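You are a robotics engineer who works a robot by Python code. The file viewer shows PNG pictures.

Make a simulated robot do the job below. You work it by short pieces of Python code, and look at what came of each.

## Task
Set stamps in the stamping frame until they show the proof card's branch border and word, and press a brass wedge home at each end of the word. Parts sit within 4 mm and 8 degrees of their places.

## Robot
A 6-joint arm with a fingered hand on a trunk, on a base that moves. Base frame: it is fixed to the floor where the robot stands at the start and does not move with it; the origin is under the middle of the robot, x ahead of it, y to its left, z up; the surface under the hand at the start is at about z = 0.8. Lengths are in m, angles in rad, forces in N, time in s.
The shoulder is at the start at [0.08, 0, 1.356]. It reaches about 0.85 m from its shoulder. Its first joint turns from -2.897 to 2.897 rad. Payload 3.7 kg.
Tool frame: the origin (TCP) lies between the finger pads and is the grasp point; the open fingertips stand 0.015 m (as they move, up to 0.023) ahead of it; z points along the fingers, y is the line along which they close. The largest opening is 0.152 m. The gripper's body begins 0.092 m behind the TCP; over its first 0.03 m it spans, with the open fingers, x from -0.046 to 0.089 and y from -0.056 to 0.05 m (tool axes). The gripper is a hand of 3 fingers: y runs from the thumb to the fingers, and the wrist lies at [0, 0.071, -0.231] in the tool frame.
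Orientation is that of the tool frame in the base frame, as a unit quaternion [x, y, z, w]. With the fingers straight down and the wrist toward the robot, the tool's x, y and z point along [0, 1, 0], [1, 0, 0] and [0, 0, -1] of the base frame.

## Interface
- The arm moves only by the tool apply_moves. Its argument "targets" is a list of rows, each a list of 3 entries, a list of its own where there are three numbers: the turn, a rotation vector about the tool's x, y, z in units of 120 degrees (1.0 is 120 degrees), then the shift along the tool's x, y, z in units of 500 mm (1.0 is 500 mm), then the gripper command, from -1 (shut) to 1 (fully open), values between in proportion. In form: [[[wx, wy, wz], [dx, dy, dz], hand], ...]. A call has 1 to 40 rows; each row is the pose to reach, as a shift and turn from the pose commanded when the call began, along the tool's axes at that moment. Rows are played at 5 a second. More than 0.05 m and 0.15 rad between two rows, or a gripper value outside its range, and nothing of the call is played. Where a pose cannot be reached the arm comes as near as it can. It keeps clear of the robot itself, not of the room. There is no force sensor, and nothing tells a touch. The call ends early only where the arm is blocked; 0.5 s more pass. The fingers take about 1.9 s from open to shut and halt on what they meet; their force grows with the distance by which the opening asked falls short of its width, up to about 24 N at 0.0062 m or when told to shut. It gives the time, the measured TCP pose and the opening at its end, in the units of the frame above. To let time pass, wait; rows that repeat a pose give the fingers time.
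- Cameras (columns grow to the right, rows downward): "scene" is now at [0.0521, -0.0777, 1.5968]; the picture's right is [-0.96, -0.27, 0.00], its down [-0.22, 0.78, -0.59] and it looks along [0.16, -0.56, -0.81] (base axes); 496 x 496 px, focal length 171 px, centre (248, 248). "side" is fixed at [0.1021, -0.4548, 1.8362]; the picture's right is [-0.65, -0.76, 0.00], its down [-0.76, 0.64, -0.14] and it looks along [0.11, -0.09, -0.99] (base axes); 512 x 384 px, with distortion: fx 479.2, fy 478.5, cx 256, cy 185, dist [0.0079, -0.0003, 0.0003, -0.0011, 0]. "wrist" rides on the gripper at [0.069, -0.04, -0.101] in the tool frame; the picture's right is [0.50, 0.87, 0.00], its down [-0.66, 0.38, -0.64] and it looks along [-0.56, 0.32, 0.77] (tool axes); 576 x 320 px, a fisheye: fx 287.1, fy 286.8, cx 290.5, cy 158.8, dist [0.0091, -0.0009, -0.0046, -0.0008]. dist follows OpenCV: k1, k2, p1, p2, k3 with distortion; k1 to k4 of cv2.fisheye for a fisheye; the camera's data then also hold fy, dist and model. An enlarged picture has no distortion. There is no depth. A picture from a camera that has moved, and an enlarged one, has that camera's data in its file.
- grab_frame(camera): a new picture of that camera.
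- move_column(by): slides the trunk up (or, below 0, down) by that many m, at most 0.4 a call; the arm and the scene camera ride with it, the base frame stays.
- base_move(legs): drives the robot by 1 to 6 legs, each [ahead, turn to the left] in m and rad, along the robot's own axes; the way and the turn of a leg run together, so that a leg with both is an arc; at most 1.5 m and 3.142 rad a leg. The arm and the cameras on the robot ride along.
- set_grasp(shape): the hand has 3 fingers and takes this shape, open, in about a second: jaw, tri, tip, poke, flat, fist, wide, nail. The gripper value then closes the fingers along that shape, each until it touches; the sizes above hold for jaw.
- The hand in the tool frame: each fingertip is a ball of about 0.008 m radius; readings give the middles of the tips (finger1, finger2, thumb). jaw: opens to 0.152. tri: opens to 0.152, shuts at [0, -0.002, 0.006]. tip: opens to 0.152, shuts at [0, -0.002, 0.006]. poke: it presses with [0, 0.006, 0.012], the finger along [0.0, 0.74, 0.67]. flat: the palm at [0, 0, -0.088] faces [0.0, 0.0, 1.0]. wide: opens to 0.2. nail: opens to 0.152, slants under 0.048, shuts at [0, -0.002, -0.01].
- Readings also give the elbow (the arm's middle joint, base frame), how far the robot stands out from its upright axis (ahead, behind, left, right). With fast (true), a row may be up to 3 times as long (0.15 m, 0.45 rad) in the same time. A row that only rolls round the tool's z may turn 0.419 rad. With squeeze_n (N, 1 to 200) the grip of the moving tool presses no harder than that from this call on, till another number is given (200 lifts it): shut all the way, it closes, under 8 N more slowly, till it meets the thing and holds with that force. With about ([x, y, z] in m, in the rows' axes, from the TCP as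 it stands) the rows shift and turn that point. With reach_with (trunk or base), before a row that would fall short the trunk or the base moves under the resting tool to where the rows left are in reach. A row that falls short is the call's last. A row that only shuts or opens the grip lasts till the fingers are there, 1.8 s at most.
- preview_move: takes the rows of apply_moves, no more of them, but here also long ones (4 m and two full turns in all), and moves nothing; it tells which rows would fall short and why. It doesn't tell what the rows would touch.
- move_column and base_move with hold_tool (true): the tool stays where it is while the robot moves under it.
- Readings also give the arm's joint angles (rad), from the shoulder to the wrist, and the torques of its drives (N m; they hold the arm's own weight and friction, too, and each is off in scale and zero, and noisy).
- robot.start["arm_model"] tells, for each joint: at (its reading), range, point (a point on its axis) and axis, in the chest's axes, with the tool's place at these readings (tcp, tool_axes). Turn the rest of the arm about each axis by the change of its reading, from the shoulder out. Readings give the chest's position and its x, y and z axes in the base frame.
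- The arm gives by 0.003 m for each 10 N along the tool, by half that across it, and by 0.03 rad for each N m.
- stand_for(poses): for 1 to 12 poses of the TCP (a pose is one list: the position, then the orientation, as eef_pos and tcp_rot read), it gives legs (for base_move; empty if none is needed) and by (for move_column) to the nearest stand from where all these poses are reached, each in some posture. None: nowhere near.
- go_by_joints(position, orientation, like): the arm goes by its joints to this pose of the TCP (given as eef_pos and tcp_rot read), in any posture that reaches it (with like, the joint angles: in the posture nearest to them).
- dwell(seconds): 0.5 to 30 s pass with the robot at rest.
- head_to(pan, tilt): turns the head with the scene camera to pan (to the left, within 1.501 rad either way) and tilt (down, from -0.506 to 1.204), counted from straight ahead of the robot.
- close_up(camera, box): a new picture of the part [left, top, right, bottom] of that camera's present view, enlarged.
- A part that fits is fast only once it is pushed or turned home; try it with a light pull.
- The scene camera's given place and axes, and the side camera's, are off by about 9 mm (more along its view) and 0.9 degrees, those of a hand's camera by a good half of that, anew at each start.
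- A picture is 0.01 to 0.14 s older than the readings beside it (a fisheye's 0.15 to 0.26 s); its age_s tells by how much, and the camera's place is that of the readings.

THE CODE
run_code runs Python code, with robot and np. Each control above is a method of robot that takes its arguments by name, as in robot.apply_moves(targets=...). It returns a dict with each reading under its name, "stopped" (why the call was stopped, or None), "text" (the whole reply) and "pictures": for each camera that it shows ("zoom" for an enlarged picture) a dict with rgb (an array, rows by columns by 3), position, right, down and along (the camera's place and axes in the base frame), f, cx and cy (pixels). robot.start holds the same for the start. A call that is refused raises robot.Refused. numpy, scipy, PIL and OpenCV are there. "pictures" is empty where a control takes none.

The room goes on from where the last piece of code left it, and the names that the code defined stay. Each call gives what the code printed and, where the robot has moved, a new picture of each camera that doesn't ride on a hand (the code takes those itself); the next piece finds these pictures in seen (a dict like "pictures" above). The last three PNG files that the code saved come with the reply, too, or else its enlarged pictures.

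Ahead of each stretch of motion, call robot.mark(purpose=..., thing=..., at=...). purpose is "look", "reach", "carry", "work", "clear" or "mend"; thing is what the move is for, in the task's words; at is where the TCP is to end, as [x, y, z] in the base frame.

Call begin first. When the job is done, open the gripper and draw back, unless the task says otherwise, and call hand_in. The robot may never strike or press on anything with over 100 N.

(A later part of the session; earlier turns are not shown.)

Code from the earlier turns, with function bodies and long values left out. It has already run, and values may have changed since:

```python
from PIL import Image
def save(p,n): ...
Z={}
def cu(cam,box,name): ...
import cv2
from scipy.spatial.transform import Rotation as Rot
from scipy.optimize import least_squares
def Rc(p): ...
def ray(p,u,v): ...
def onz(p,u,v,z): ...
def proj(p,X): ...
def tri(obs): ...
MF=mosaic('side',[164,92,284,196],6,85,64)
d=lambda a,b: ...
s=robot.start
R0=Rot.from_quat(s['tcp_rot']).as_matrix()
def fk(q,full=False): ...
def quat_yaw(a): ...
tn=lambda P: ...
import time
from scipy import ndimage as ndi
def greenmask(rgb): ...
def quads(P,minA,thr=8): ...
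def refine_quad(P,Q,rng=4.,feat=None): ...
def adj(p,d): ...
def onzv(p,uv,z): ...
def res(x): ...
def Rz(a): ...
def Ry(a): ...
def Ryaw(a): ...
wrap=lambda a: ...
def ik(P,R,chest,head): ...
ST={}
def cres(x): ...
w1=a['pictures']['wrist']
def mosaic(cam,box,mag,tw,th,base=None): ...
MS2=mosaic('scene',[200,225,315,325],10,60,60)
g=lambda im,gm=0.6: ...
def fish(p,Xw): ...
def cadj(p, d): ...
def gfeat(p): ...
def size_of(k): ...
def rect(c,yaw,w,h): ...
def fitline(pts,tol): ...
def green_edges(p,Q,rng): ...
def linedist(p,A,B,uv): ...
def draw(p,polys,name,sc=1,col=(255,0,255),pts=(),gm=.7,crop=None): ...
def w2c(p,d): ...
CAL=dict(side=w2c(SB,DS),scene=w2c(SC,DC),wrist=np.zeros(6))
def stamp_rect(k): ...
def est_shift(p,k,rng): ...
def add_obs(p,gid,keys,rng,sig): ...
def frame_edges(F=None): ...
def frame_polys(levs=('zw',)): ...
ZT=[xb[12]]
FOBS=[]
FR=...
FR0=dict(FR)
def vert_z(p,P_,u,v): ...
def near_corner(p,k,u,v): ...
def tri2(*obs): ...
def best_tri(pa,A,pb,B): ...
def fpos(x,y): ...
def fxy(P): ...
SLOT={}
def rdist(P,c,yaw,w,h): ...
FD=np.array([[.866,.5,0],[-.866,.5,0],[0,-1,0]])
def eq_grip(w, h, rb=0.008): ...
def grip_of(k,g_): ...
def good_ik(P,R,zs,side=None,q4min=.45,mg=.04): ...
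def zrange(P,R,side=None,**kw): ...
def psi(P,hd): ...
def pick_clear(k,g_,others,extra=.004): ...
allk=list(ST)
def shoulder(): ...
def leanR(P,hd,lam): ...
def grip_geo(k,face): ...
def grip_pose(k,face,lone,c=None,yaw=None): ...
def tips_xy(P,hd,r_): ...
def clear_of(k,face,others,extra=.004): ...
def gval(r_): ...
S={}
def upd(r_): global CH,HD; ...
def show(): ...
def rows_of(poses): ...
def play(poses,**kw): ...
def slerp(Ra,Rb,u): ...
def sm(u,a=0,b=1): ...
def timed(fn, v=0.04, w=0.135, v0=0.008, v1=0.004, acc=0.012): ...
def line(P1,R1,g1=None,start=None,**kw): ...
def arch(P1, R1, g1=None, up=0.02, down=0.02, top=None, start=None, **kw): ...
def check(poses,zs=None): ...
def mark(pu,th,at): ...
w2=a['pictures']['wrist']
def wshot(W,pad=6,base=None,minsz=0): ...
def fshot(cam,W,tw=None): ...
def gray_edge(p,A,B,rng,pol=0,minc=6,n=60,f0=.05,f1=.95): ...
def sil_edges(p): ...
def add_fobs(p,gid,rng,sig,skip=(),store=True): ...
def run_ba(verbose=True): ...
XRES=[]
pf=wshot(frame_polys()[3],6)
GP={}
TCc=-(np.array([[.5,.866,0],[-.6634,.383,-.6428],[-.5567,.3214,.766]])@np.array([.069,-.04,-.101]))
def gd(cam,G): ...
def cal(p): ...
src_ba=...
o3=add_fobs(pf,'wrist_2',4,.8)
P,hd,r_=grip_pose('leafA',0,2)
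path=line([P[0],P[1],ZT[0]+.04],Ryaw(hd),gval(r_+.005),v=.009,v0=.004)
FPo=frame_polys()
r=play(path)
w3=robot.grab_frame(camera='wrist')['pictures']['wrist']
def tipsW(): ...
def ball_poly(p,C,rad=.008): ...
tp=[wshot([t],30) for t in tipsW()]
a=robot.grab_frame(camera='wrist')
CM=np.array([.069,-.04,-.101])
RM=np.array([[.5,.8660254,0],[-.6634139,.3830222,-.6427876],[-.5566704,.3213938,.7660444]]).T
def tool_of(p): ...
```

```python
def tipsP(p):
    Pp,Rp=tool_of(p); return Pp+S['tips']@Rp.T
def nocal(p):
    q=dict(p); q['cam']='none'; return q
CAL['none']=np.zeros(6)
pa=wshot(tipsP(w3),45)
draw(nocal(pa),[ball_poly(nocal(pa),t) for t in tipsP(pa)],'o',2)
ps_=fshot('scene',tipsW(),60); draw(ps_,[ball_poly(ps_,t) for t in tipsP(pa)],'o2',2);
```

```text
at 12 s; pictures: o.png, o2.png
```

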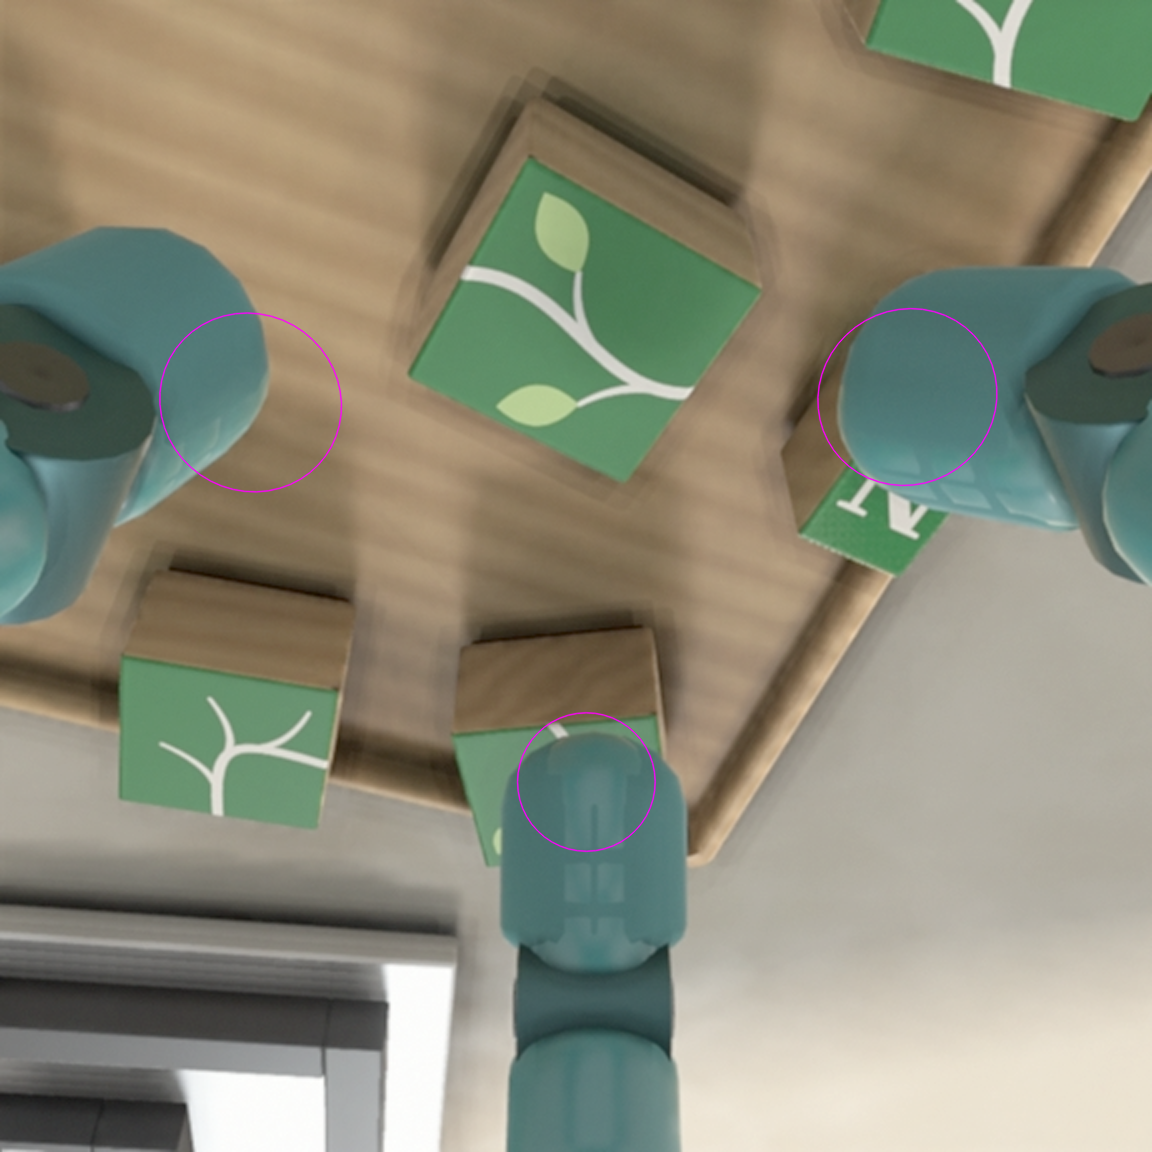

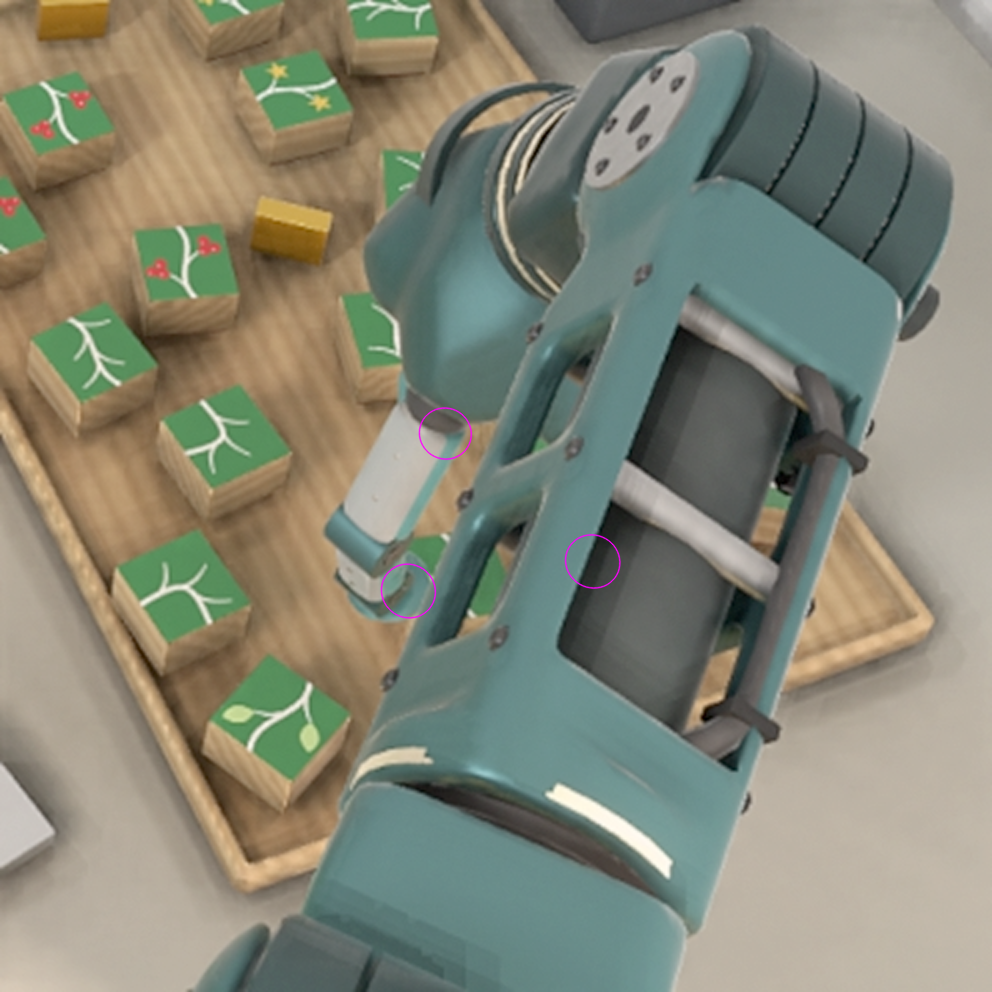

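```python
lib6=r'''
def toolcam(p,d=None):
    q=dict(p); q['position']=CM.copy(); q['right'],q['down'],q['along']=RM.T; q=cadj(q,CAL['wrist'] if d is None else d); q['cam']='none'; q.pop('gid',None); return q
def teal_contour(p):
    a=cv2.GaussianBlur(p['rgb'].astype('f4'),(0,0),1.); m=((a[...,2]-a[...,0])/(a.sum(2)+30)>.04)&((a[...,1]-a[...,2])/(a.sum(2)+30)<.05)
    m=cv2.morphologyEx(m.astype('u1'),cv2.MORPH_OPEN,np.ones((5,5),'u1')); m=ndi.binary_fill_holes(m)
    cs=cv2.findContours(m.astype('u1'),cv2.RETR_EXTERNAL,cv2.CHAIN_APPROX_NONE)[0]; c=np.vstack([x[:,0] for x in cs if len(x)>100]).astype(float)+.5
    H,W=m.shape; return c[(c.min(1)>3)&(c[:,0]<W-3)&(c[:,1]<H-3)]
def ray_seg(o,D,A,B):
    ts=np.linspace(0,1,30); Pn=A+ts[:,None]*(B-A)-o; d=np.linalg.norm(np.cross(Pn[None],D[:,None]),axis=2); return d.min(1),ts[d.argmin(1)]
def fit_tip(p,i,dcal,rad=None,L=.012):
    pc=toolcam(p,dcal); c=teal_contour(p); D=np.array([ray(pc,u,v) for u,v in c[::2]]); c=c[::2]; o=np.array(pc['position']); e=FD[i]; ez=np.array([0,0,1.])
    t=S['tips'][i]; x=np.array([t@e+.006,t[2]+.003,.0105,.3])
    def ends(x): A=e*x[0]+ez*x[1]; return A,A+L*(e*np.sin(x[3])-ez*np.cos(x[3]))
    for thr in (.006,.004,.002,.0015):
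        d,tt=ray_seg(o,D,*ends(x)); m=(np.abs(d-x[2])<thr)&(tt<.95)
        x=least_squares(lambda x:np.r_[(ray_seg(o,D[m],*ends(x))[0]-x[2])*1000,(x[2]-(rad or .0105))*(1e5 if rad else 1e3),(x[3]-.3)*2],x,x_scale=[.001,.001,.001,.1],loss='soft_l1',f_scale=.3).x
    d,tt=ray_seg(o,D[m],*ends(x)); return x,np.std(d-x[2])*1000,c[m],ends(x)
'''
exec(lib6)
dn=np.array([-.00055,0,0,0,.001,0])
tp=[wshot([t+np.array([0,0,0])],42) for t in tipsP(w3)]; ims=[]
for i,p in enumerate(tp):
    x,sd,c,(A,B)=fit_tip(p,i,dn); print(i,'r,z,rad mm',x[:3]*1000,'slant',np.degrees(x[3]),'sd',sd,len(c),'reading',np.hypot(*S['tips'][i][:2])*1000,S['tips'][i][2]*1000)
    pc=toolcam(p,dn); ims.append(draw(pc,[ball_poly(pc,A,x[2]),ball_poly(pc,B,x[2])],None,pts=c[::4]))
Image.fromarray(np.hstack(ims)).save('o.png')
tips_now=S['tips']; S['tips']=np.array(s['fingertips']); ims=[]
for i,p in ((0,Z['k5']),(1,Z['k6']),(2,Z['k4'])):
    x,sd,c,(A,B)=fit_tip(p,i,dn,L=.006); print(i,'open r,z,rad mm',x[:3]*1000,'slant',np.degrees(x[3]),'sd',sd,len(c))
    pc=toolcam(p,dn); ims.append(draw(pc,[ball_poly(pc,A,x[2]),ball_poly(pc,B,x[2])],None,pts=c[::4]))
Image.fromarray(np.hstack(ims)).save('o2.png'); S['tips']=tips_now
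```

```text
0 r,z,rad mm [38.2452  5.0404 10.6979] slant 42.580524269192686 sd 0.12619143784374232 367 reading 33.861482542853906 7.5
1 r,z,rad mm [ -0.7778 -30.8192   7.4479] slant 97.62665948430936 sd 0.24888812036104546 406 reading 33.725064862799 7.5
2 r,z,rad mm [45.9375  4.5923 10.7719] slant 18.339865062000076 sd 0.06317101270215653 303 reading 35.2005681772326 5.8999999999999995
0 open r,z,rad mm [87.2293  2.9629 10.2802] slant -1.6265360109708118 sd 0.31755231587615984 127
1 open r,z,rad mm [ 51.6359 -19.0374   8.3062] slant 11.272009520417296 sd 0.10355410638379477 125
2 open r,z,rad mm [87.0313  3.7149 10.6405] slant 11.635619234708138 sd 0.41440228644535165 150
at 12 s; pictures: o.png, o2.png
```

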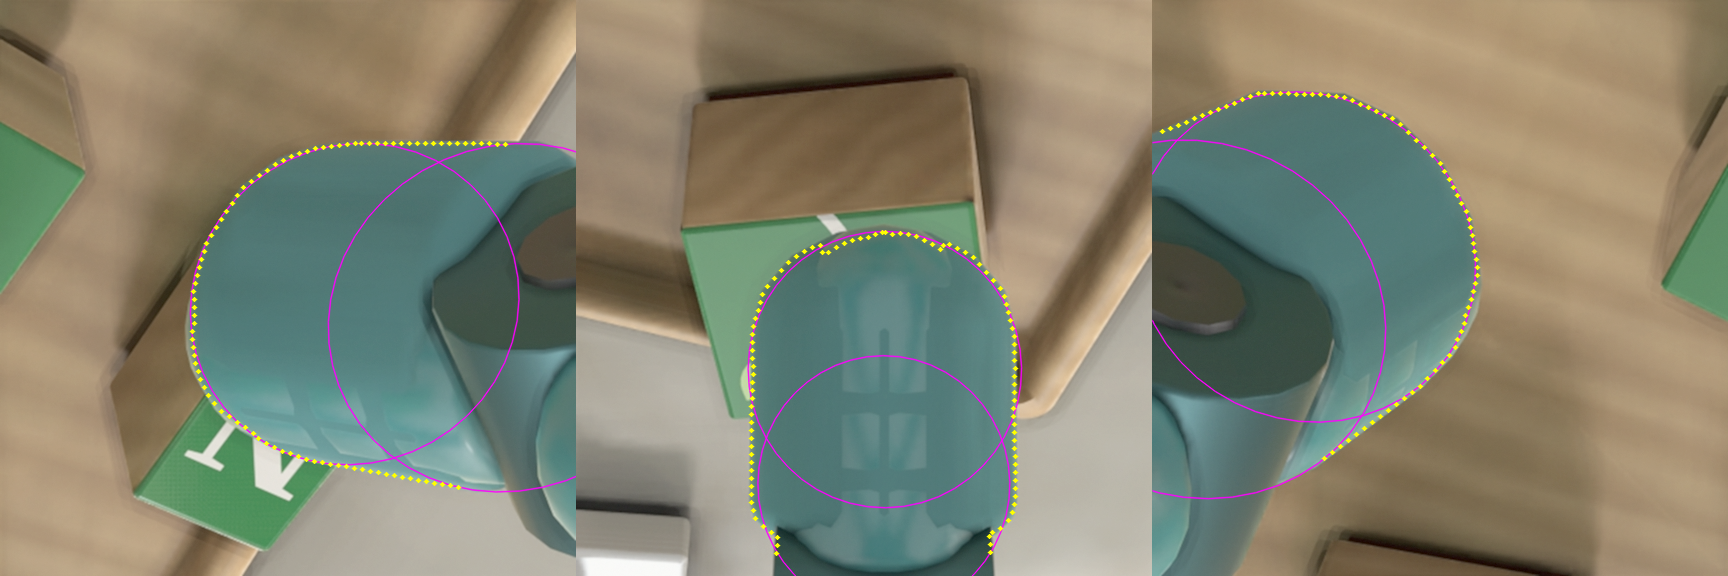

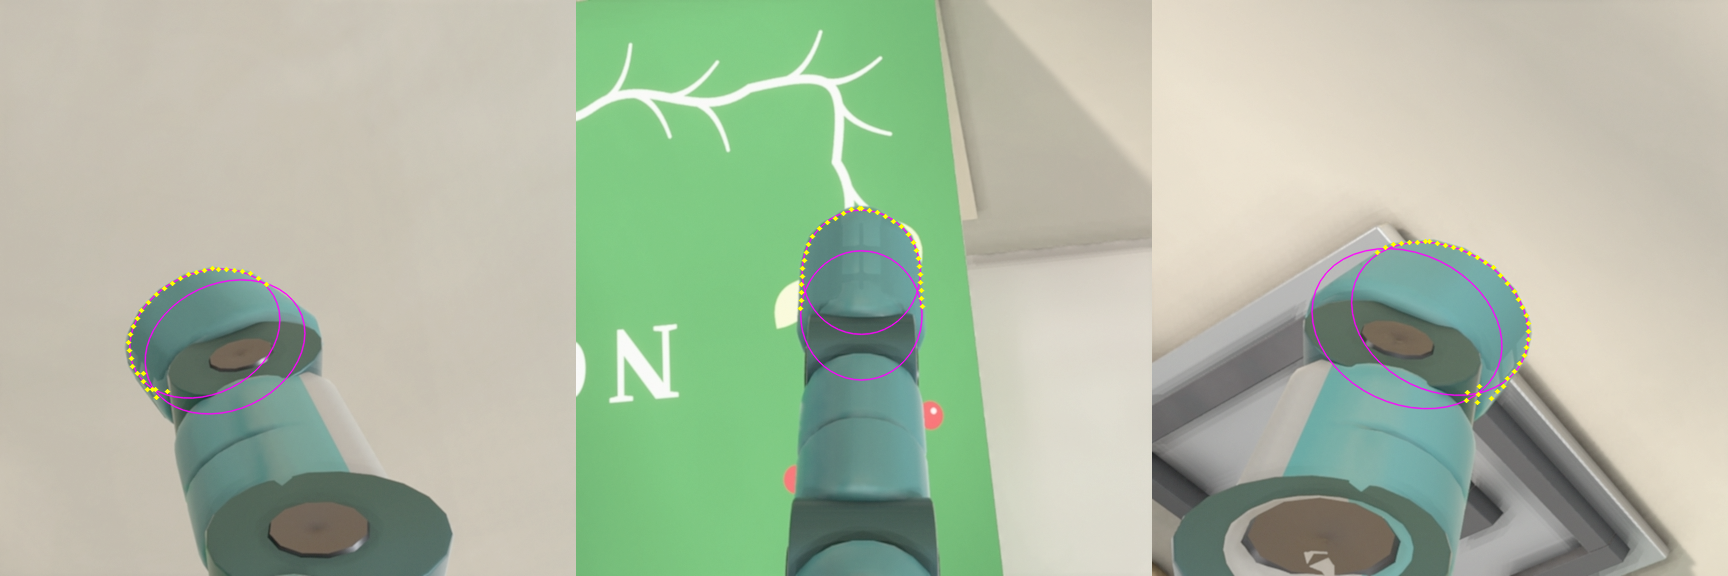

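```python
r=robot.dwell(seconds=0.5); upd(r); show(); print(r['fingertips'])
w4=robot.grab_frame(camera='wrist')['pictures']['wrist']; w4['cam']='wrist'; print(tool_of(w4)[0],w4['age_s'])
tp=[wshot([t],42) for t in tipsP(w4)]; ims=[]
for i,p in enumerate(tp):
    x,sd,c,(A,B)=fit_tip(p,i,dn,rad=.0107); print(i,'r,z,rad mm',x[:3]*1000,'slant',np.degrees(x[3]),'sd',sd,len(c),'reading',np.hypot(*S['tips'][i][:2])*1000,S['tips'][i][2]*1000)
    pc=toolcam(p,dn); ims.append(draw(pc,[ball_poly(pc,A,x[2]),ball_poly(pc,B,x[2])],None,pts=c[::4]))
Image.fromarray(np.hstack(ims)).save('o.png'); Image.fromarray(w4['rgb']).resize((1152,640),Image.LANCZOS).save('w3.png')
```

```text
t 12.2 P [ 0.0883 -0.7013  0.8746] err mm [ 0.7 -0.2  0.7] rot err deg [-0.03  0.11 -0.02] q [ 0.482  0.674  0.     1.005  0.447 -1.134  2.405] zs 1.3581 w 0.0469 tip r [31.7 31.1 32.2] z [7.  7.1 5.9]
[[0.0273, 0.0162, 0.007], [-0.0269, 0.0157, 0.0071], [-0.0008, -0.0322, 0.0059]]
[ 0.0867 -0.7007  0.8739] 0.248
0 r,z,rad mm [33.675   4.7276 10.6999] slant 45.54639635321769 sd 0.1273155144040492 367 reading 31.74476334767673 7.0
1 r,z,rad mm [31.4249  1.8222 10.6996] slant 67.10976988979648 sd 0.34007166523796284 348 reading 31.146428366668303 7.1000000000000005
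2 r,z,rad mm [36.6666  4.7119 10.7007] slant 23.783484081553574 sd 0.06904468790718728 318 reading 32.20993635510632 5.8999999999999995
at 12 s; pictures: scene, side, o.png, w3.png
```

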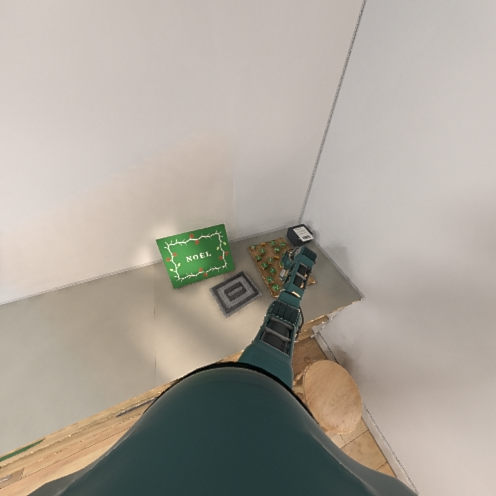

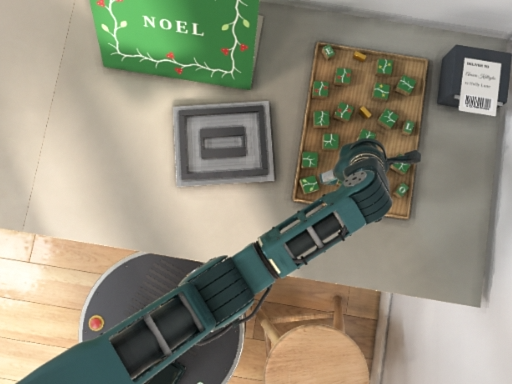

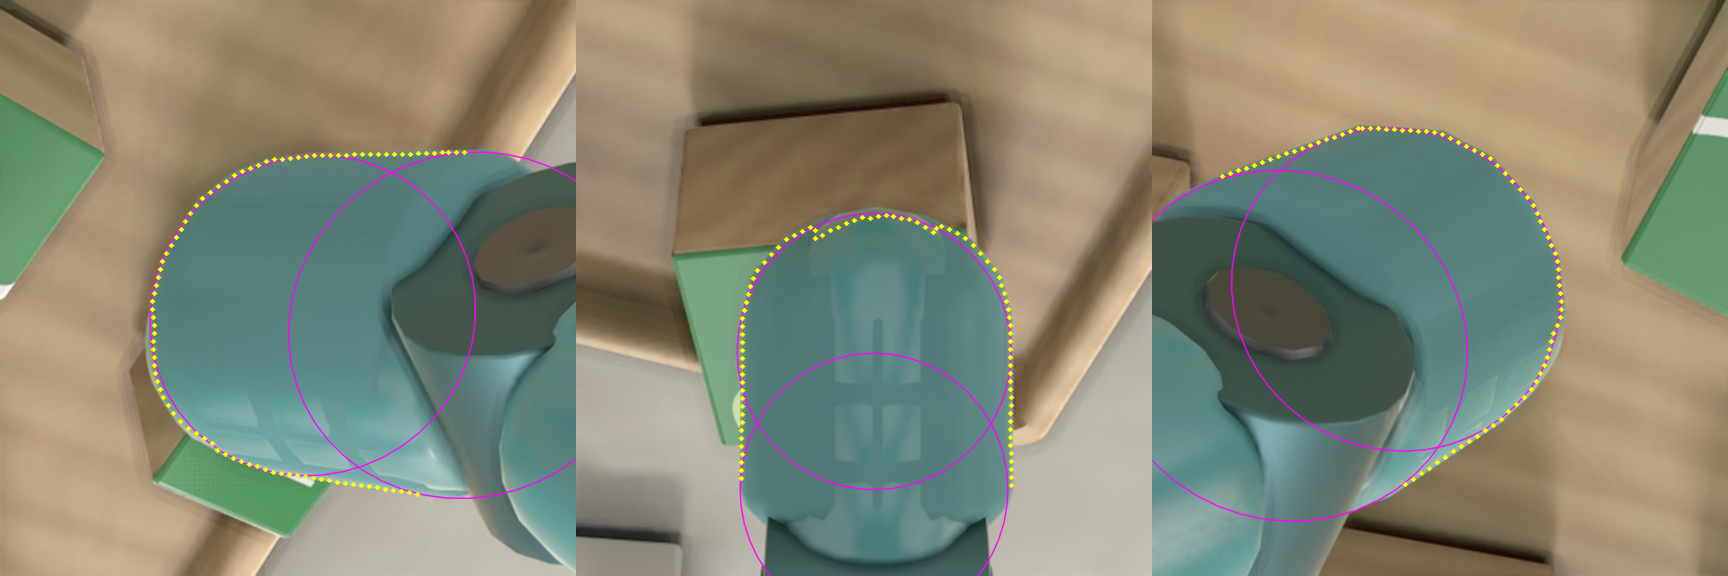

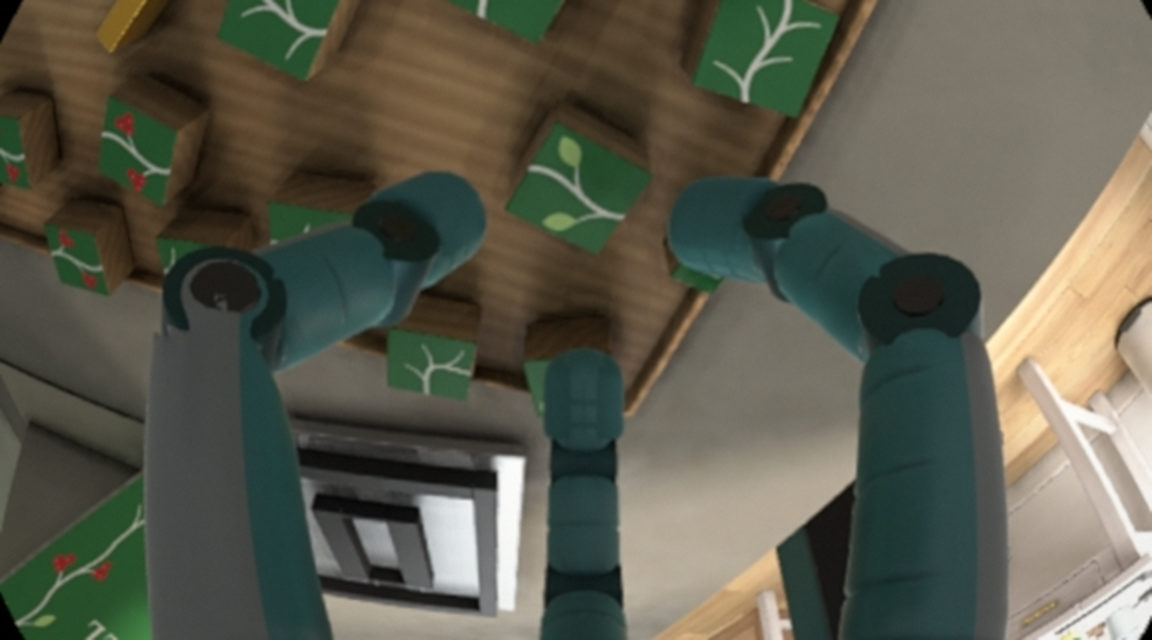

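```python
def view_obs(gid,keys,frame=False,rng=25):
    base=robot.grab_frame(camera='wrist')['pictures']['wrist']; base['cam']='wrist'; ps=[]
    for k in keys:
        p=wshot(stamp_rect(k),10,base,70); p['gid']=gid; ps.append((p,k))
    # first the pose of this view, then the edges
    GP[gid]=np.zeros(6)
    for rg in (rng,8):
        E_=[(p,k,i,uv) for p,k in ps for i,(uv,m) in green_edges(p,proj(cal(p),stamp_rect(k)),rg).items()]
        def f(d):
            GP[gid]=d; return np.r_[np.concatenate([linedist(cal(p),stamp_rect(k)[i],stamp_rect(k)[(i+1)%4],uv) for p,k,i,uv in E_]),d[:3]/.001,d[3:]/.004]
        so=least_squares(f,GP[gid].copy(),x_scale=.001,loss='soft_l1'); f(so.x)
    print(gid,len(E_),'edges, rms',np.std(so.fun[:-6]).round(2),(GP[gid]*1000).round(2))
    for p,k in ps: add_obs(p,gid,[k],6,1.)
    return ps
ps=view_obs('wrist_3',['leafA','cornC','berryC','berryB','twigD','twigC'])
pf3=wshot(frame_polys()[3],6); pf3['gid']='wrist_3'; print([o[2] for o in add_fobs(pf3,'wrist_3',4,.8)])
# fingertip outlines as constraints on the wrist camera's mount
TIPOBS=[]
def add_tip(p,i,tips_,L=.012):
    keep=S['tips']; S['tips']=tips_; x,sd,c,(A,B)=fit_tip(p,i,dn,rad=.0107,L=L); S['tips']=keep
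    q=toolcam(p,dn); return proj(q,A),q['f'],q['cx'],q['cy'],np.linalg.norm(A-q['position'])
t0=np.array(s['fingertips'])
for p,i,tt,L in ((tp[0],0,S['tips'],.012),(tp[1],1,S['tips'],.012),(tp[2],2,S['tips'],.012),(Z['k5'],0,t0,.006),(Z['k4'],2,t0,.006)):
    uv,f_,cx,cy,D=add_tip(p,i,tt,L); TIPOBS.append((np.array([(uv[0]-cx)/f_,(uv[1]-cy)/f_,1]),i,tt[i].copy()))
def tipres(C):
    d=C[2]; o=CM+RM@d[:3]; R=RM@Rot.from_rotvec(d[3:]).as_matrix(); out=[]
    for v,i,t in TIPOBS:
        e=FD[i]; c=e*(t@e+.0027)+[0,0,t[2]-.0027]; q=(c-o)@R; out+=list((q[:2]/q[2]-v[:2])*q[2]/.0009)
    return np.array(out)
print('tips nominal',tipres(np.array([dn]*3)).round(1)); print('tips BA',tipres(np.array([CAL['wrist']]*3)).round(1))
XRES[:]=[tipres]; FR['zf']=FR0['zf']=FR['zw']-.011; run_ba(); print('tips BA',tipres(np.array([CAL['wrist']]*3)).round(1))
for i in (0,2): x,sd,c,_=fit_tip(tp[i],i,CAL['wrist']); print(i,x[:3]*1000)
```

```text
wrist_3 24 edges, rms 0.27 [-3.05  3.21  0.58 -3.72 -6.09 -2.07]
[('inner', 't', 1), ('inner', 't', 2), ('isl', 't', 0), ('isl', 't', 3), ('slot', 't', 1), ('slot', 't', 2), ('outer', 't', 3)]
tips nominal [ 0.9 -0.1 -0.  -0.3  1.5  1.7 -1.6 -0.1  0.6  0.7]
tips BA [ 0.3 -1.  -0.7 -1.5  1.5  0.6 -3.1 -0.4  1.  -0.7]
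side [  2.44  -3.65   7.66 -10.39   5.03   0.29] sd [1.74 1.41 0.95 1.42 1.69 1.44]
scene [10.81 -6.53  2.82  9.67  8.94  2.37] sd [1.14 0.82 0.93 0.99 1.36 1.35]
wrist [-1.45  0.59  0.78  2.18  6.35 -3.18] sd [0.35 0.45 0.54 1.72 1.88 1.92]
zt 0.83114 sd 0.00072 {'sq': 31.18, 'lw': 16.47, 'lh': 25.74, 'ww': 9.0, 'wh': 25.6}
{'x': 0.31932, 'y': -0.55528, 'yaw': -2.20963, 'zw': 0.82377, 'zf': 0.81566, 'inner_w': 0.1604, 'inner_h': 0.1279, 'isl_w': 0.0952, 'isl_h': 0.0632, 'slot_w': 0.08804, 'slot_h': 0.02689, 'outer_w': 0.18345, 'outer_h': 0.15144, 'hl': 1e-05}
scene_0 86 rms 0.2 dpose [ 0.07 -0.02  0.04 -0.04  0.4   0.1 ]
scene_1 62 rms 0.21 dpose [ 0.03  0.02 -0.    0.02  0.38 -0.17]
side_0 87 rms 0.26 dpose [ 0.  0.  0. -0.  0.  0.]
wrist_1 49 rms 0.23 dpose [-0.29  0.11 -0.65 -0.87 -5.03  0.81]
wrist_2 35 rms 0.21 dpose [ 1.25 -1.58  0.27  4.77 11.14 -0.23]
wrist_3 31 rms 0.75 dpose [-1.7   1.69  0.2  -3.02 -4.17 -1.23]
bad [(('wrist_3', ('isl', 't', 3)), array([3.9, 4. ]))]
pts [-1.   1.9 -1.9 -2.  -1.3 -1.  -0.3  0.6]
tips BA [ 1.4 -0.5  0.  -0.4  1.6  1.1 -0.9 -0.4  0.3 -0.5]
0 [33.1462  4.5461 10.6483]
2 [36.5603  3.6045 10.5721]
at 12 s; pictures: 143_zoom.png, 144_zoom.png, 146_zoom.png
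```

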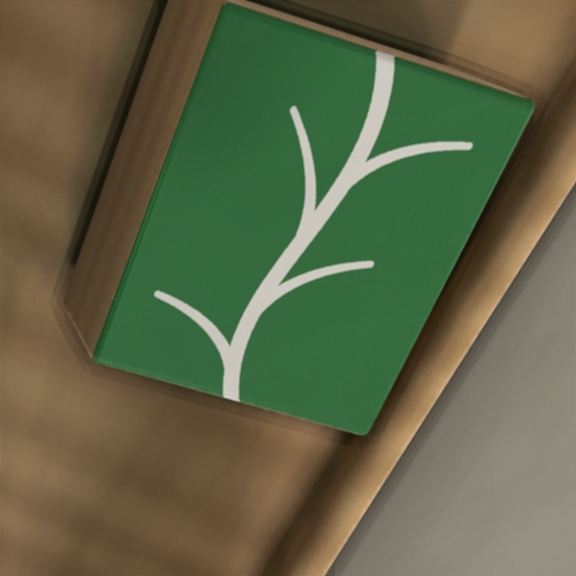

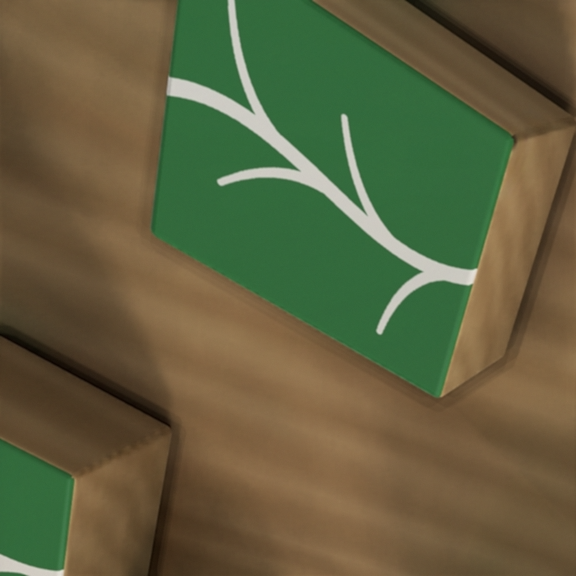

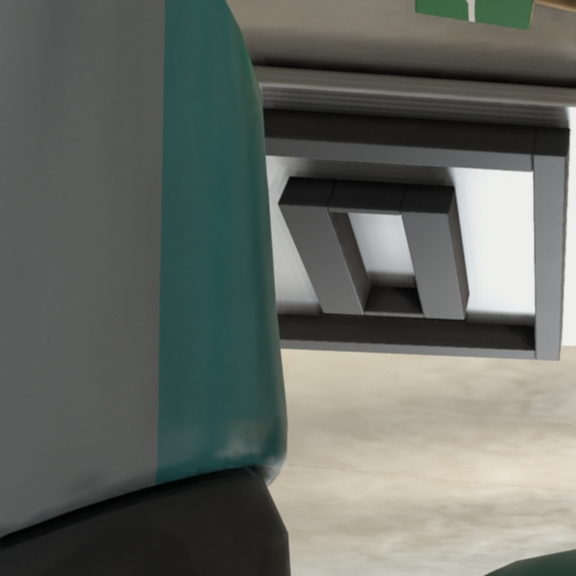

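```python
LOOSE={'wrist_2'}
src_ba=src_ba.replace("[g_.split('_')[0]] for g_ in gids])","[g_.split('_')[0]] if g_ not in LOOSE else (.02,.05) for g_ in gids])").replace("'wrist':(.0005,.003)","'wrist':(.0005,.002)"); exec(src_ba)
FOBS[:]=[o for o in FOBS if not(o[1]=='wrist_3' and o[2]==('isl','t',3))]
run_ba(); print('tips',tipres(np.array([CAL['wrist']]*3)).round(1))
for i in (0,2): x,sd,c,_=fit_tip(tp[i],i,CAL['wrist']); print(i,x[:3]*1000)
def true_tool(p):
    pc=cal(p); q=toolcam(p); R=Rc(pc)@Rc(q).T; return np.array(pc['position'])-R@q['position'],R
Pt,Rt=true_tool(ps[0][0]); print('true tool',Pt,'cmd',S['Pc'],'diff mm',(Pt-S['Pc'])*1000,np.degrees(Rot.from_matrix(Rt@S['Rc'].T).as_rotvec()))
print(ST['leafA'])
draw(ps[0][0],[stamp_rect('leafA')],'o');
```

```text
side [  1.99  -4.02   7.77 -11.27   5.92   0.71] sd [1.74 1.42 0.96 1.42 1.68 1.45]
scene [10.81 -6.15  2.83  9.61  9.5   2.55] sd [1.14 0.82 0.95 0.99 1.36 1.36]
wrist [-1.1   0.52  0.92  0.03  1.24 -3.05] sd [0.34 0.44 0.55 1.48 1.66 1.74]
zt 0.83035 sd 0.00075 {'sq': 31.2, 'lw': 16.49, 'lh': 25.77, 'ww': 9.0, 'wh': 25.6}
{'x': 0.31874, 'y': -0.55539, 'yaw': -2.21003, 'zw': 0.823, 'zf': 0.81566, 'inner_w': 0.16048, 'inner_h': 0.12794, 'isl_w': 0.09523, 'isl_h': 0.06321, 'slot_w': 0.08809, 'slot_h': 0.02689, 'outer_w': 0.18349, 'outer_h': 0.15147, 'hl': -0.0}
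scene_0 86 rms 0.19 dpose [ 0.08  0.    0.02 -0.1   0.51  0.11]
scene_1 62 rms 0.21 dpose [ 0.05  0.02  0.03 -0.04  0.5  -0.26]
side_0 87 rms 0.25 dpose [ 0.  0.  0. -0.  0.  0.]
wrist_1 49 rms 0.23 dpose [-0.5  -0.04 -0.26  0.89 -0.8   0.67]
wrist_2 35 rms 0.22 dpose [ 2.12 -2.65  0.28  6.71 16.24 -0.06]
wrist_3 30 rms 0.26 dpose [-0.82  0.62  0.23 -0.79  0.83 -0.98]
bad []
pts [-1.4  1.6 -2.2 -2.1 -1.5 -1.2 -0.6  0.4]
tips [ 1.8 -0.8  0.5 -0.7  1.9  0.9 -0.2 -0.8  0.6 -0.6]
0 [32.7456  4.3947 10.6185]
2 [36.5462  3.3013 10.3838]
true tool [ 0.0877 -0.7005  0.8741] cmd [ 0.0876 -0.7011  0.8739] diff mm [0.1514 0.5684 0.1924] [ 0.121   0.1357 -0.0462]
{'c': array([ 0.0876, -0.7045,  0.8304]), 'a': np.float64(3.663903771317779), 'yaw': np.float64(-1.0483560423608662)}
at 12 s; pictures: o.png
```

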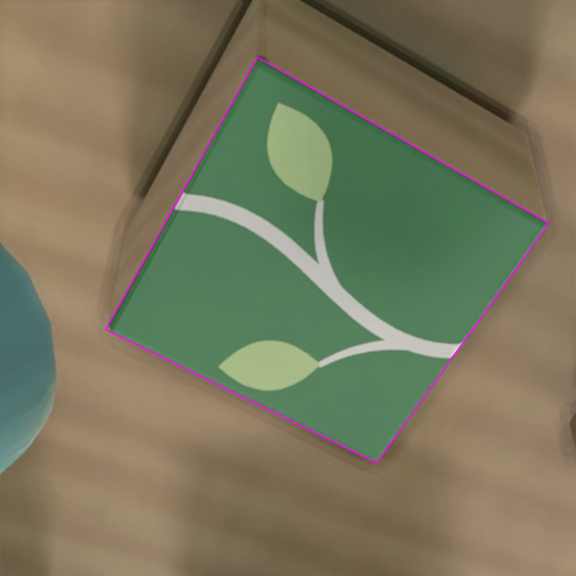

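```python
RB=.0107; TZ=.0040
def grip_geo(k,face):
    w,h=size_of(k)
    if face%2==0: w,h=h,w
    from scipy.optimize import brentq
    def rf(cy): return brentq(lambda r_: rdist(FD[0]*r_,np.array([0,cy,0]),0,w,h)-RB,0.001,.06)
    cy=brentq(lambda cy: rf(cy)-(h/2+RB-cy),-.007,.009); return -cy,h/2+RB-cy
def clear_of(k,face,others,extra=.004):
    P,hd,r_=grip_pose(k,face,2)
    return min([rdist(t,ST[o]['c'],ST[o]['yaw'],*size_of(o))-RB for t in tips_xy(P,hd,r_+extra) for o in others if o!=k]+[.05])
def gval(r_): return float(np.clip((2*(r_-RB))/.152*2-1,-1,1))
FR['zf']=FR0['zf']=FR['zw']-.011
P,hd,r_=grip_pose('leafA',0,2); print(P,np.degrees(hd),r_,clear_of('leafA',0,allk,.0048))
Pg=np.array([P[0],P[1],ZT[0]-.0025+TZ])-np.array([.0001,.0004,.0002])
path=line(Pg,Ryaw(hd),v=.014,v0=.006,v1=.002,acc=.004); path+=[path[-1]]+[(Pg,Ryaw(hd),-1.)]*3; check(path)
mark('reach','leaf stamp',Pg)
r=play(path,squeeze_n=4); print(r['fingertips'])
wg=robot.grab_frame(camera='wrist')['pictures']['wrist']; wg['cam']='wrist'
pg=wshot(stamp_rect('leafA'),35,wg); draw(pg,[stamp_rect('leafA')],'o',2);
```

```text
[ 0.0858 -0.7014  0.8304] 119.93362334568423 0.029896604464641825 0.004892982166436398
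rows 9 margin 0.620 q4 0.76 elbow z 1.115 step 0.06
t 14.9 P [ 0.0848 -0.7025  0.8316] err mm [-0.9 -0.7 -0.1] rot err deg [-0.03  0.11  0.08] q [ 0.485  0.709  0.     0.771  0.501 -0.958  2.297] zs 1.3581 w 0.0348 tip r [25.3 25.9 25.4] z [6.7 6.1 5.8]
[[0.0214, 0.0135, 0.0067], [-0.0223, 0.0132, 0.0061], [0.0008, -0.0254, 0.0058]]
at 15 s; pictures: scene, side, o.png
```

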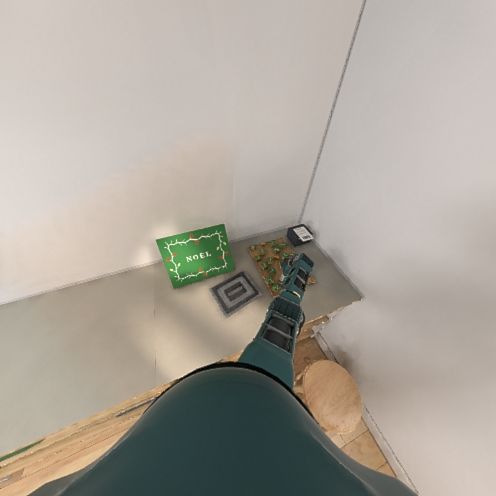

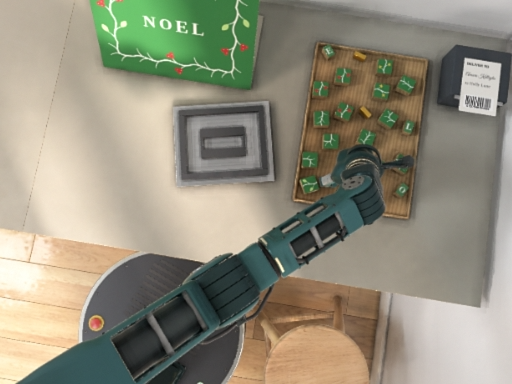

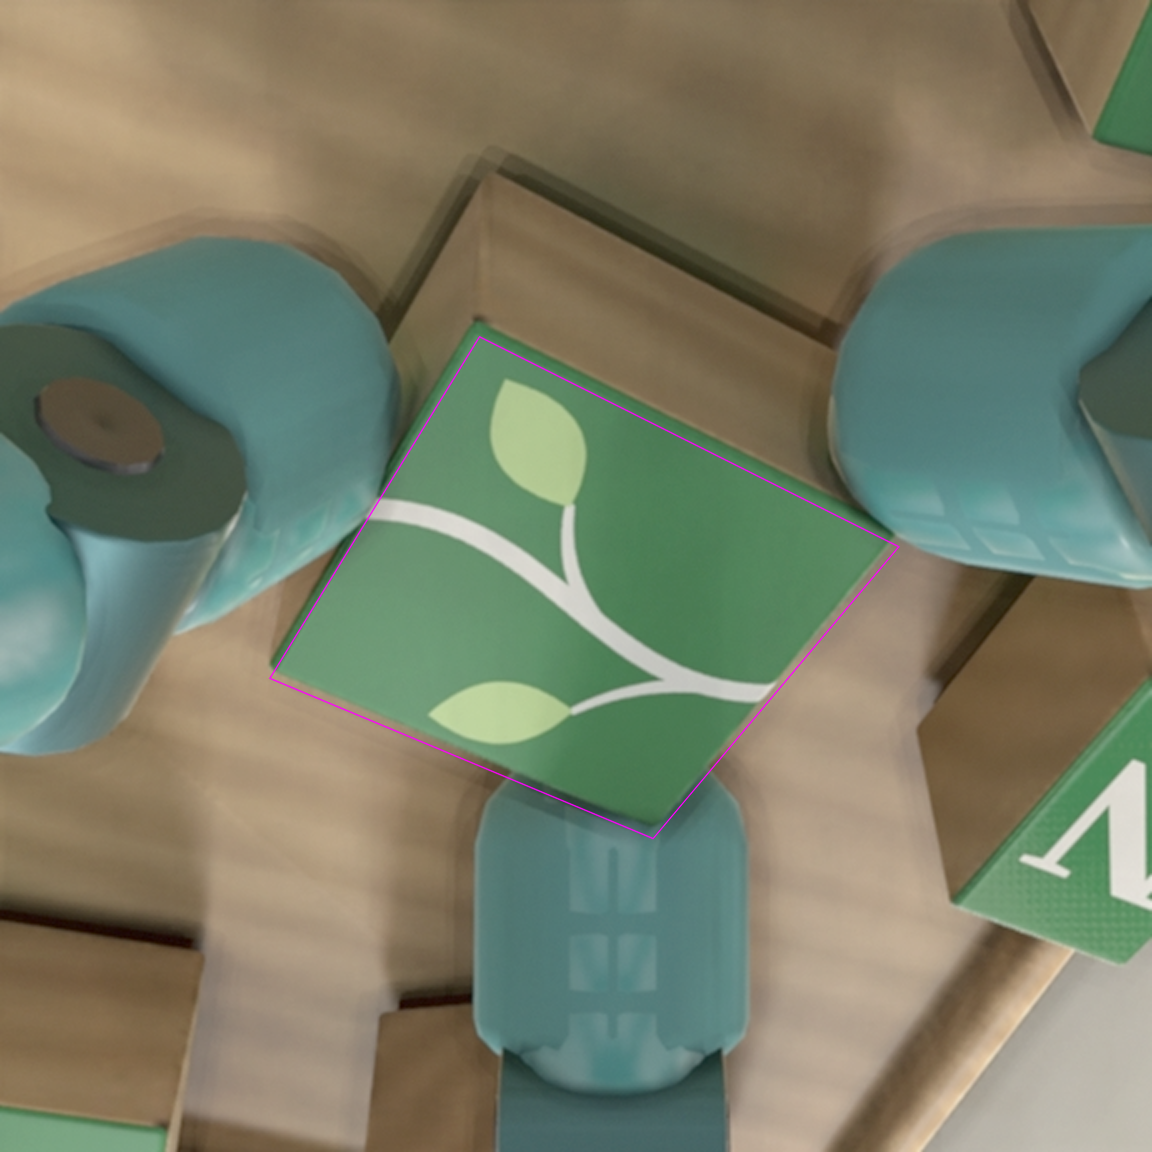

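```python
lib7=r'''
HS=.021
def rect3(c,R,k):
    w,h=size_of(k); return c+np.array([[-w,h,0],[w,h,0],[w,-h,0],[-w,-h,0]])/2@R.T
def inhand(k,c0,R0_,base=None,rngs=(30,8),name=None,tilt_sd=.03):
    base=base or robot.grab_frame(camera='wrist')['pictures']['wrist']; base['cam']='wrist'
    Pp,Rp=tool_of(base); p=wshot(Pp+rect3(c0,R0_,k)@Rp.T,14,base,70); q=toolcam(p); x=np.r_[c0,0,0,0]
    pose=lambda x:(x[:3],Rot.from_rotvec(x[3:]).as_matrix()@R0_)
    for rg in rngs:
        E_=green_edges(q,proj(q,rect3(*pose(x),k)),rg)
        def f(x):
            Q=rect3(*pose(x),k); return np.r_[np.concatenate([linedist(q,Q[i],Q[(i+1)%4],uv)/.4 for i,(uv,m) in E_.items()]),(x[:3]-c0)/.003,x[3:5]/tilt_sd,x[5]/.1]
        so=least_squares(f,x,x_scale=.001); x=so.x
    c,R=pose(x); print('in hand',k,len(E_),'edges rms',(np.std(so.fun[:-6])*.4).round(2),'c mm',(c*1000).round(2),'tilt deg',np.degrees([R[0,2],R[1,2]]).round(2),'dyaw',np.degrees(x[5]).round(2))
    if name: draw(q,[rect3(c,R,k),rect3(c-R[:,2]*HS,R,k)],name)
    return c,R,q
def slot_pose(sk,zb):
    v=SLOT[sk]; return fpos(*v['xy'])+[0,0,zb+HS],Rz(FR['yaw']+v['ro'])
def tool_for(cw,Rw,c,R,level=True):
    Rt=Rw@R.T
    return cw-Rt@c,Rt
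'''
exec(lib7)
H=dict(k='leafA'); c0=S['Rc'].T@(ST['leafA']['c']-S['Pc']); R0_=S['Rc'].T@Rz(ST['leafA']['yaw']); print(c0*1000)
H['c'],H['R'],q_=inhand('leafA',c0,R0_,name='o')
sk=(-2,-.5); Pn,Rn=tool_for(*slot_pose(sk,FR['zw']+.004),H['c'],H['R']); hd2=np.arctan2(Rn[1,1],Rn[0,1]); print(Pn,np.degrees(hd2),psi(Pn,hd2))
path=arch(Pn,Ryaw(hd2),up=.025,down=.012,top=ZT[0]+.06); path+=[path[-1]]*2; check(path)
ST['leafA']['moved']=True
mark('carry','leaf stamp',Pn); r=play(path)
H['c'],H['R'],q_=inhand('leafA',H['c'],H['R'],name='o')
w5=robot.grab_frame(camera='wrist')['pictures']['wrist']; w5['cam']='wrist'; Image.fromarray(w5['rgb']).resize((1152,640),Image.LANCZOS).save('w3.png')
```

```text
[-0.2863 -3.2975  1.3   ]
in hand leafA 4 edges rms 0.1 c mm [-0.64 -3.02  0.29] tilt deg [0.15 0.07] dyaw -0.41
[ 0.3414 -0.493   0.8483] 142.96268405998873 21.00246494625806
rows 15 margin 0.284 q4 0.84 elbow z 1.028 step 0.20
t 18.2 P [ 0.3421 -0.4914  0.8473] err mm [ 0.7  1.6 -1. ] rot err deg [ 0.    0.   -0.35] q [-0.141  0.168  0.     1.735  0.286 -1.262  2.714] zs 1.3581 w 0.0342 tip r [25.3 25.9 25.4] z [6.7 6.1 5.8]
in hand leafA 4 edges rms 0.03 c mm [-0.54 -3.14  0.18] tilt deg [ 0.03 -0.07] dyaw -0.06
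at 18 s; pictures: scene, side, o.png, w3.png
```

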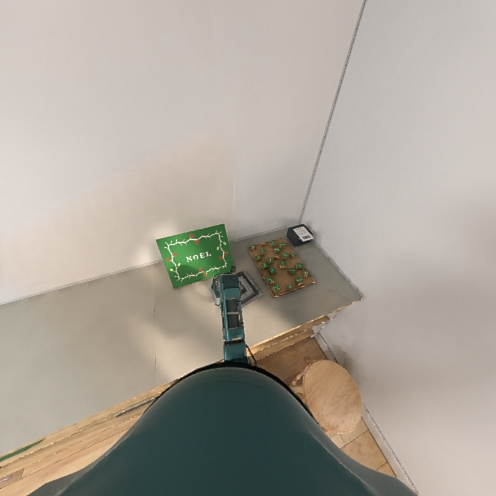

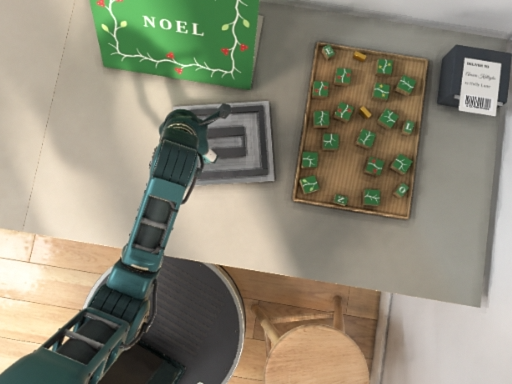

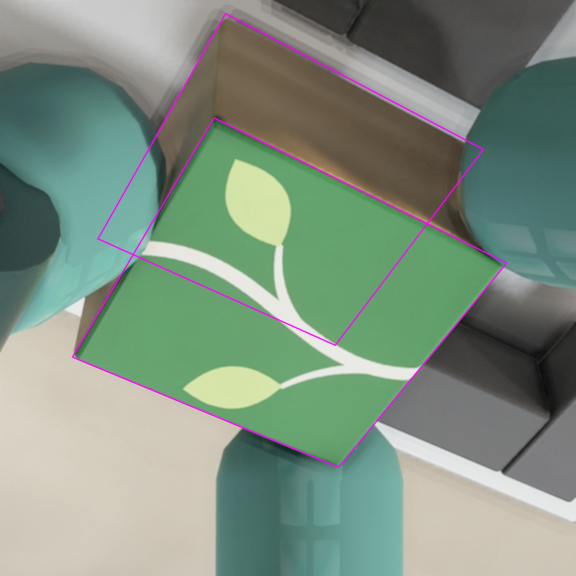

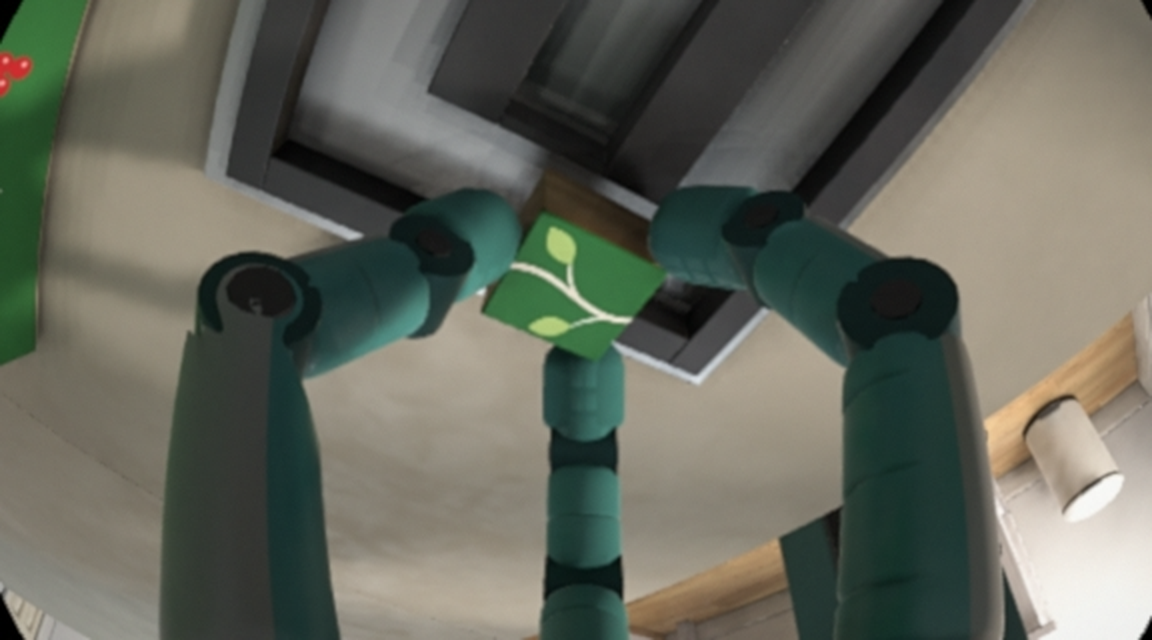

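```python
lib8=r'''
def wmosaic(gid,boxes=None,f=900.,ext=(-1.15,-.72,1.15,.42)):
    base=robot.grab_frame(camera='wrist')['pictures']['wrist']
    W=int((ext[2]-ext[0])*f);Hh=int((ext[3]-ext[1])*f)
    P_=dict(position=base['position'],right=base['right'],down=base['down'],along=base['along'],f=f,cx=-ext[0]*f,cy=-ext[1]*f,cam='wrist',gid=gid)
    acc=np.zeros((Hh,W,3));wt=np.zeros((Hh,W)); uu,vv=np.meshgrid(np.arange(W),np.arange(Hh))
    for y in (0,110):
        for x in (50,135,225,315,400):
            z=robot.close_up(camera='wrist',box=[x,y,x+130,y+150])['pictures']['zoom']
            mx=((uu+.5-P_['cx'])/f*z['f']+z['cx']-.5).astype('f4');my=((vv+.5-P_['cy'])/f*z['f']+z['cy']-.5).astype('f4')
            im=cv2.remap(z['rgb'],mx,my,cv2.INTER_CUBIC,borderMode=cv2.BORDER_REPLICATE).astype(float); h,w=z['rgb'].shape[:2]
            k=np.clip(np.minimum(np.minimum(mx+1,w-mx),np.minimum(my+1,h-my)),0,60)*z['f']**4*1e-12
            acc+=im*k[...,None];wt+=k
    P_['rgb']=(acc/np.maximum(wt,1e-9)[...,None]).astype('u1'); GP.setdefault(gid,np.zeros(6)); return P_
'''
exec(lib8)
t_=time.time(); M=wmosaic('wrist_4'); print(time.time()-t_); draw(M,frame_polys(('zw','zf')),'o',gm=.55);
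```

```text
24.786463975906372
at 18 s; pictures: none, as the robot has not moved
```

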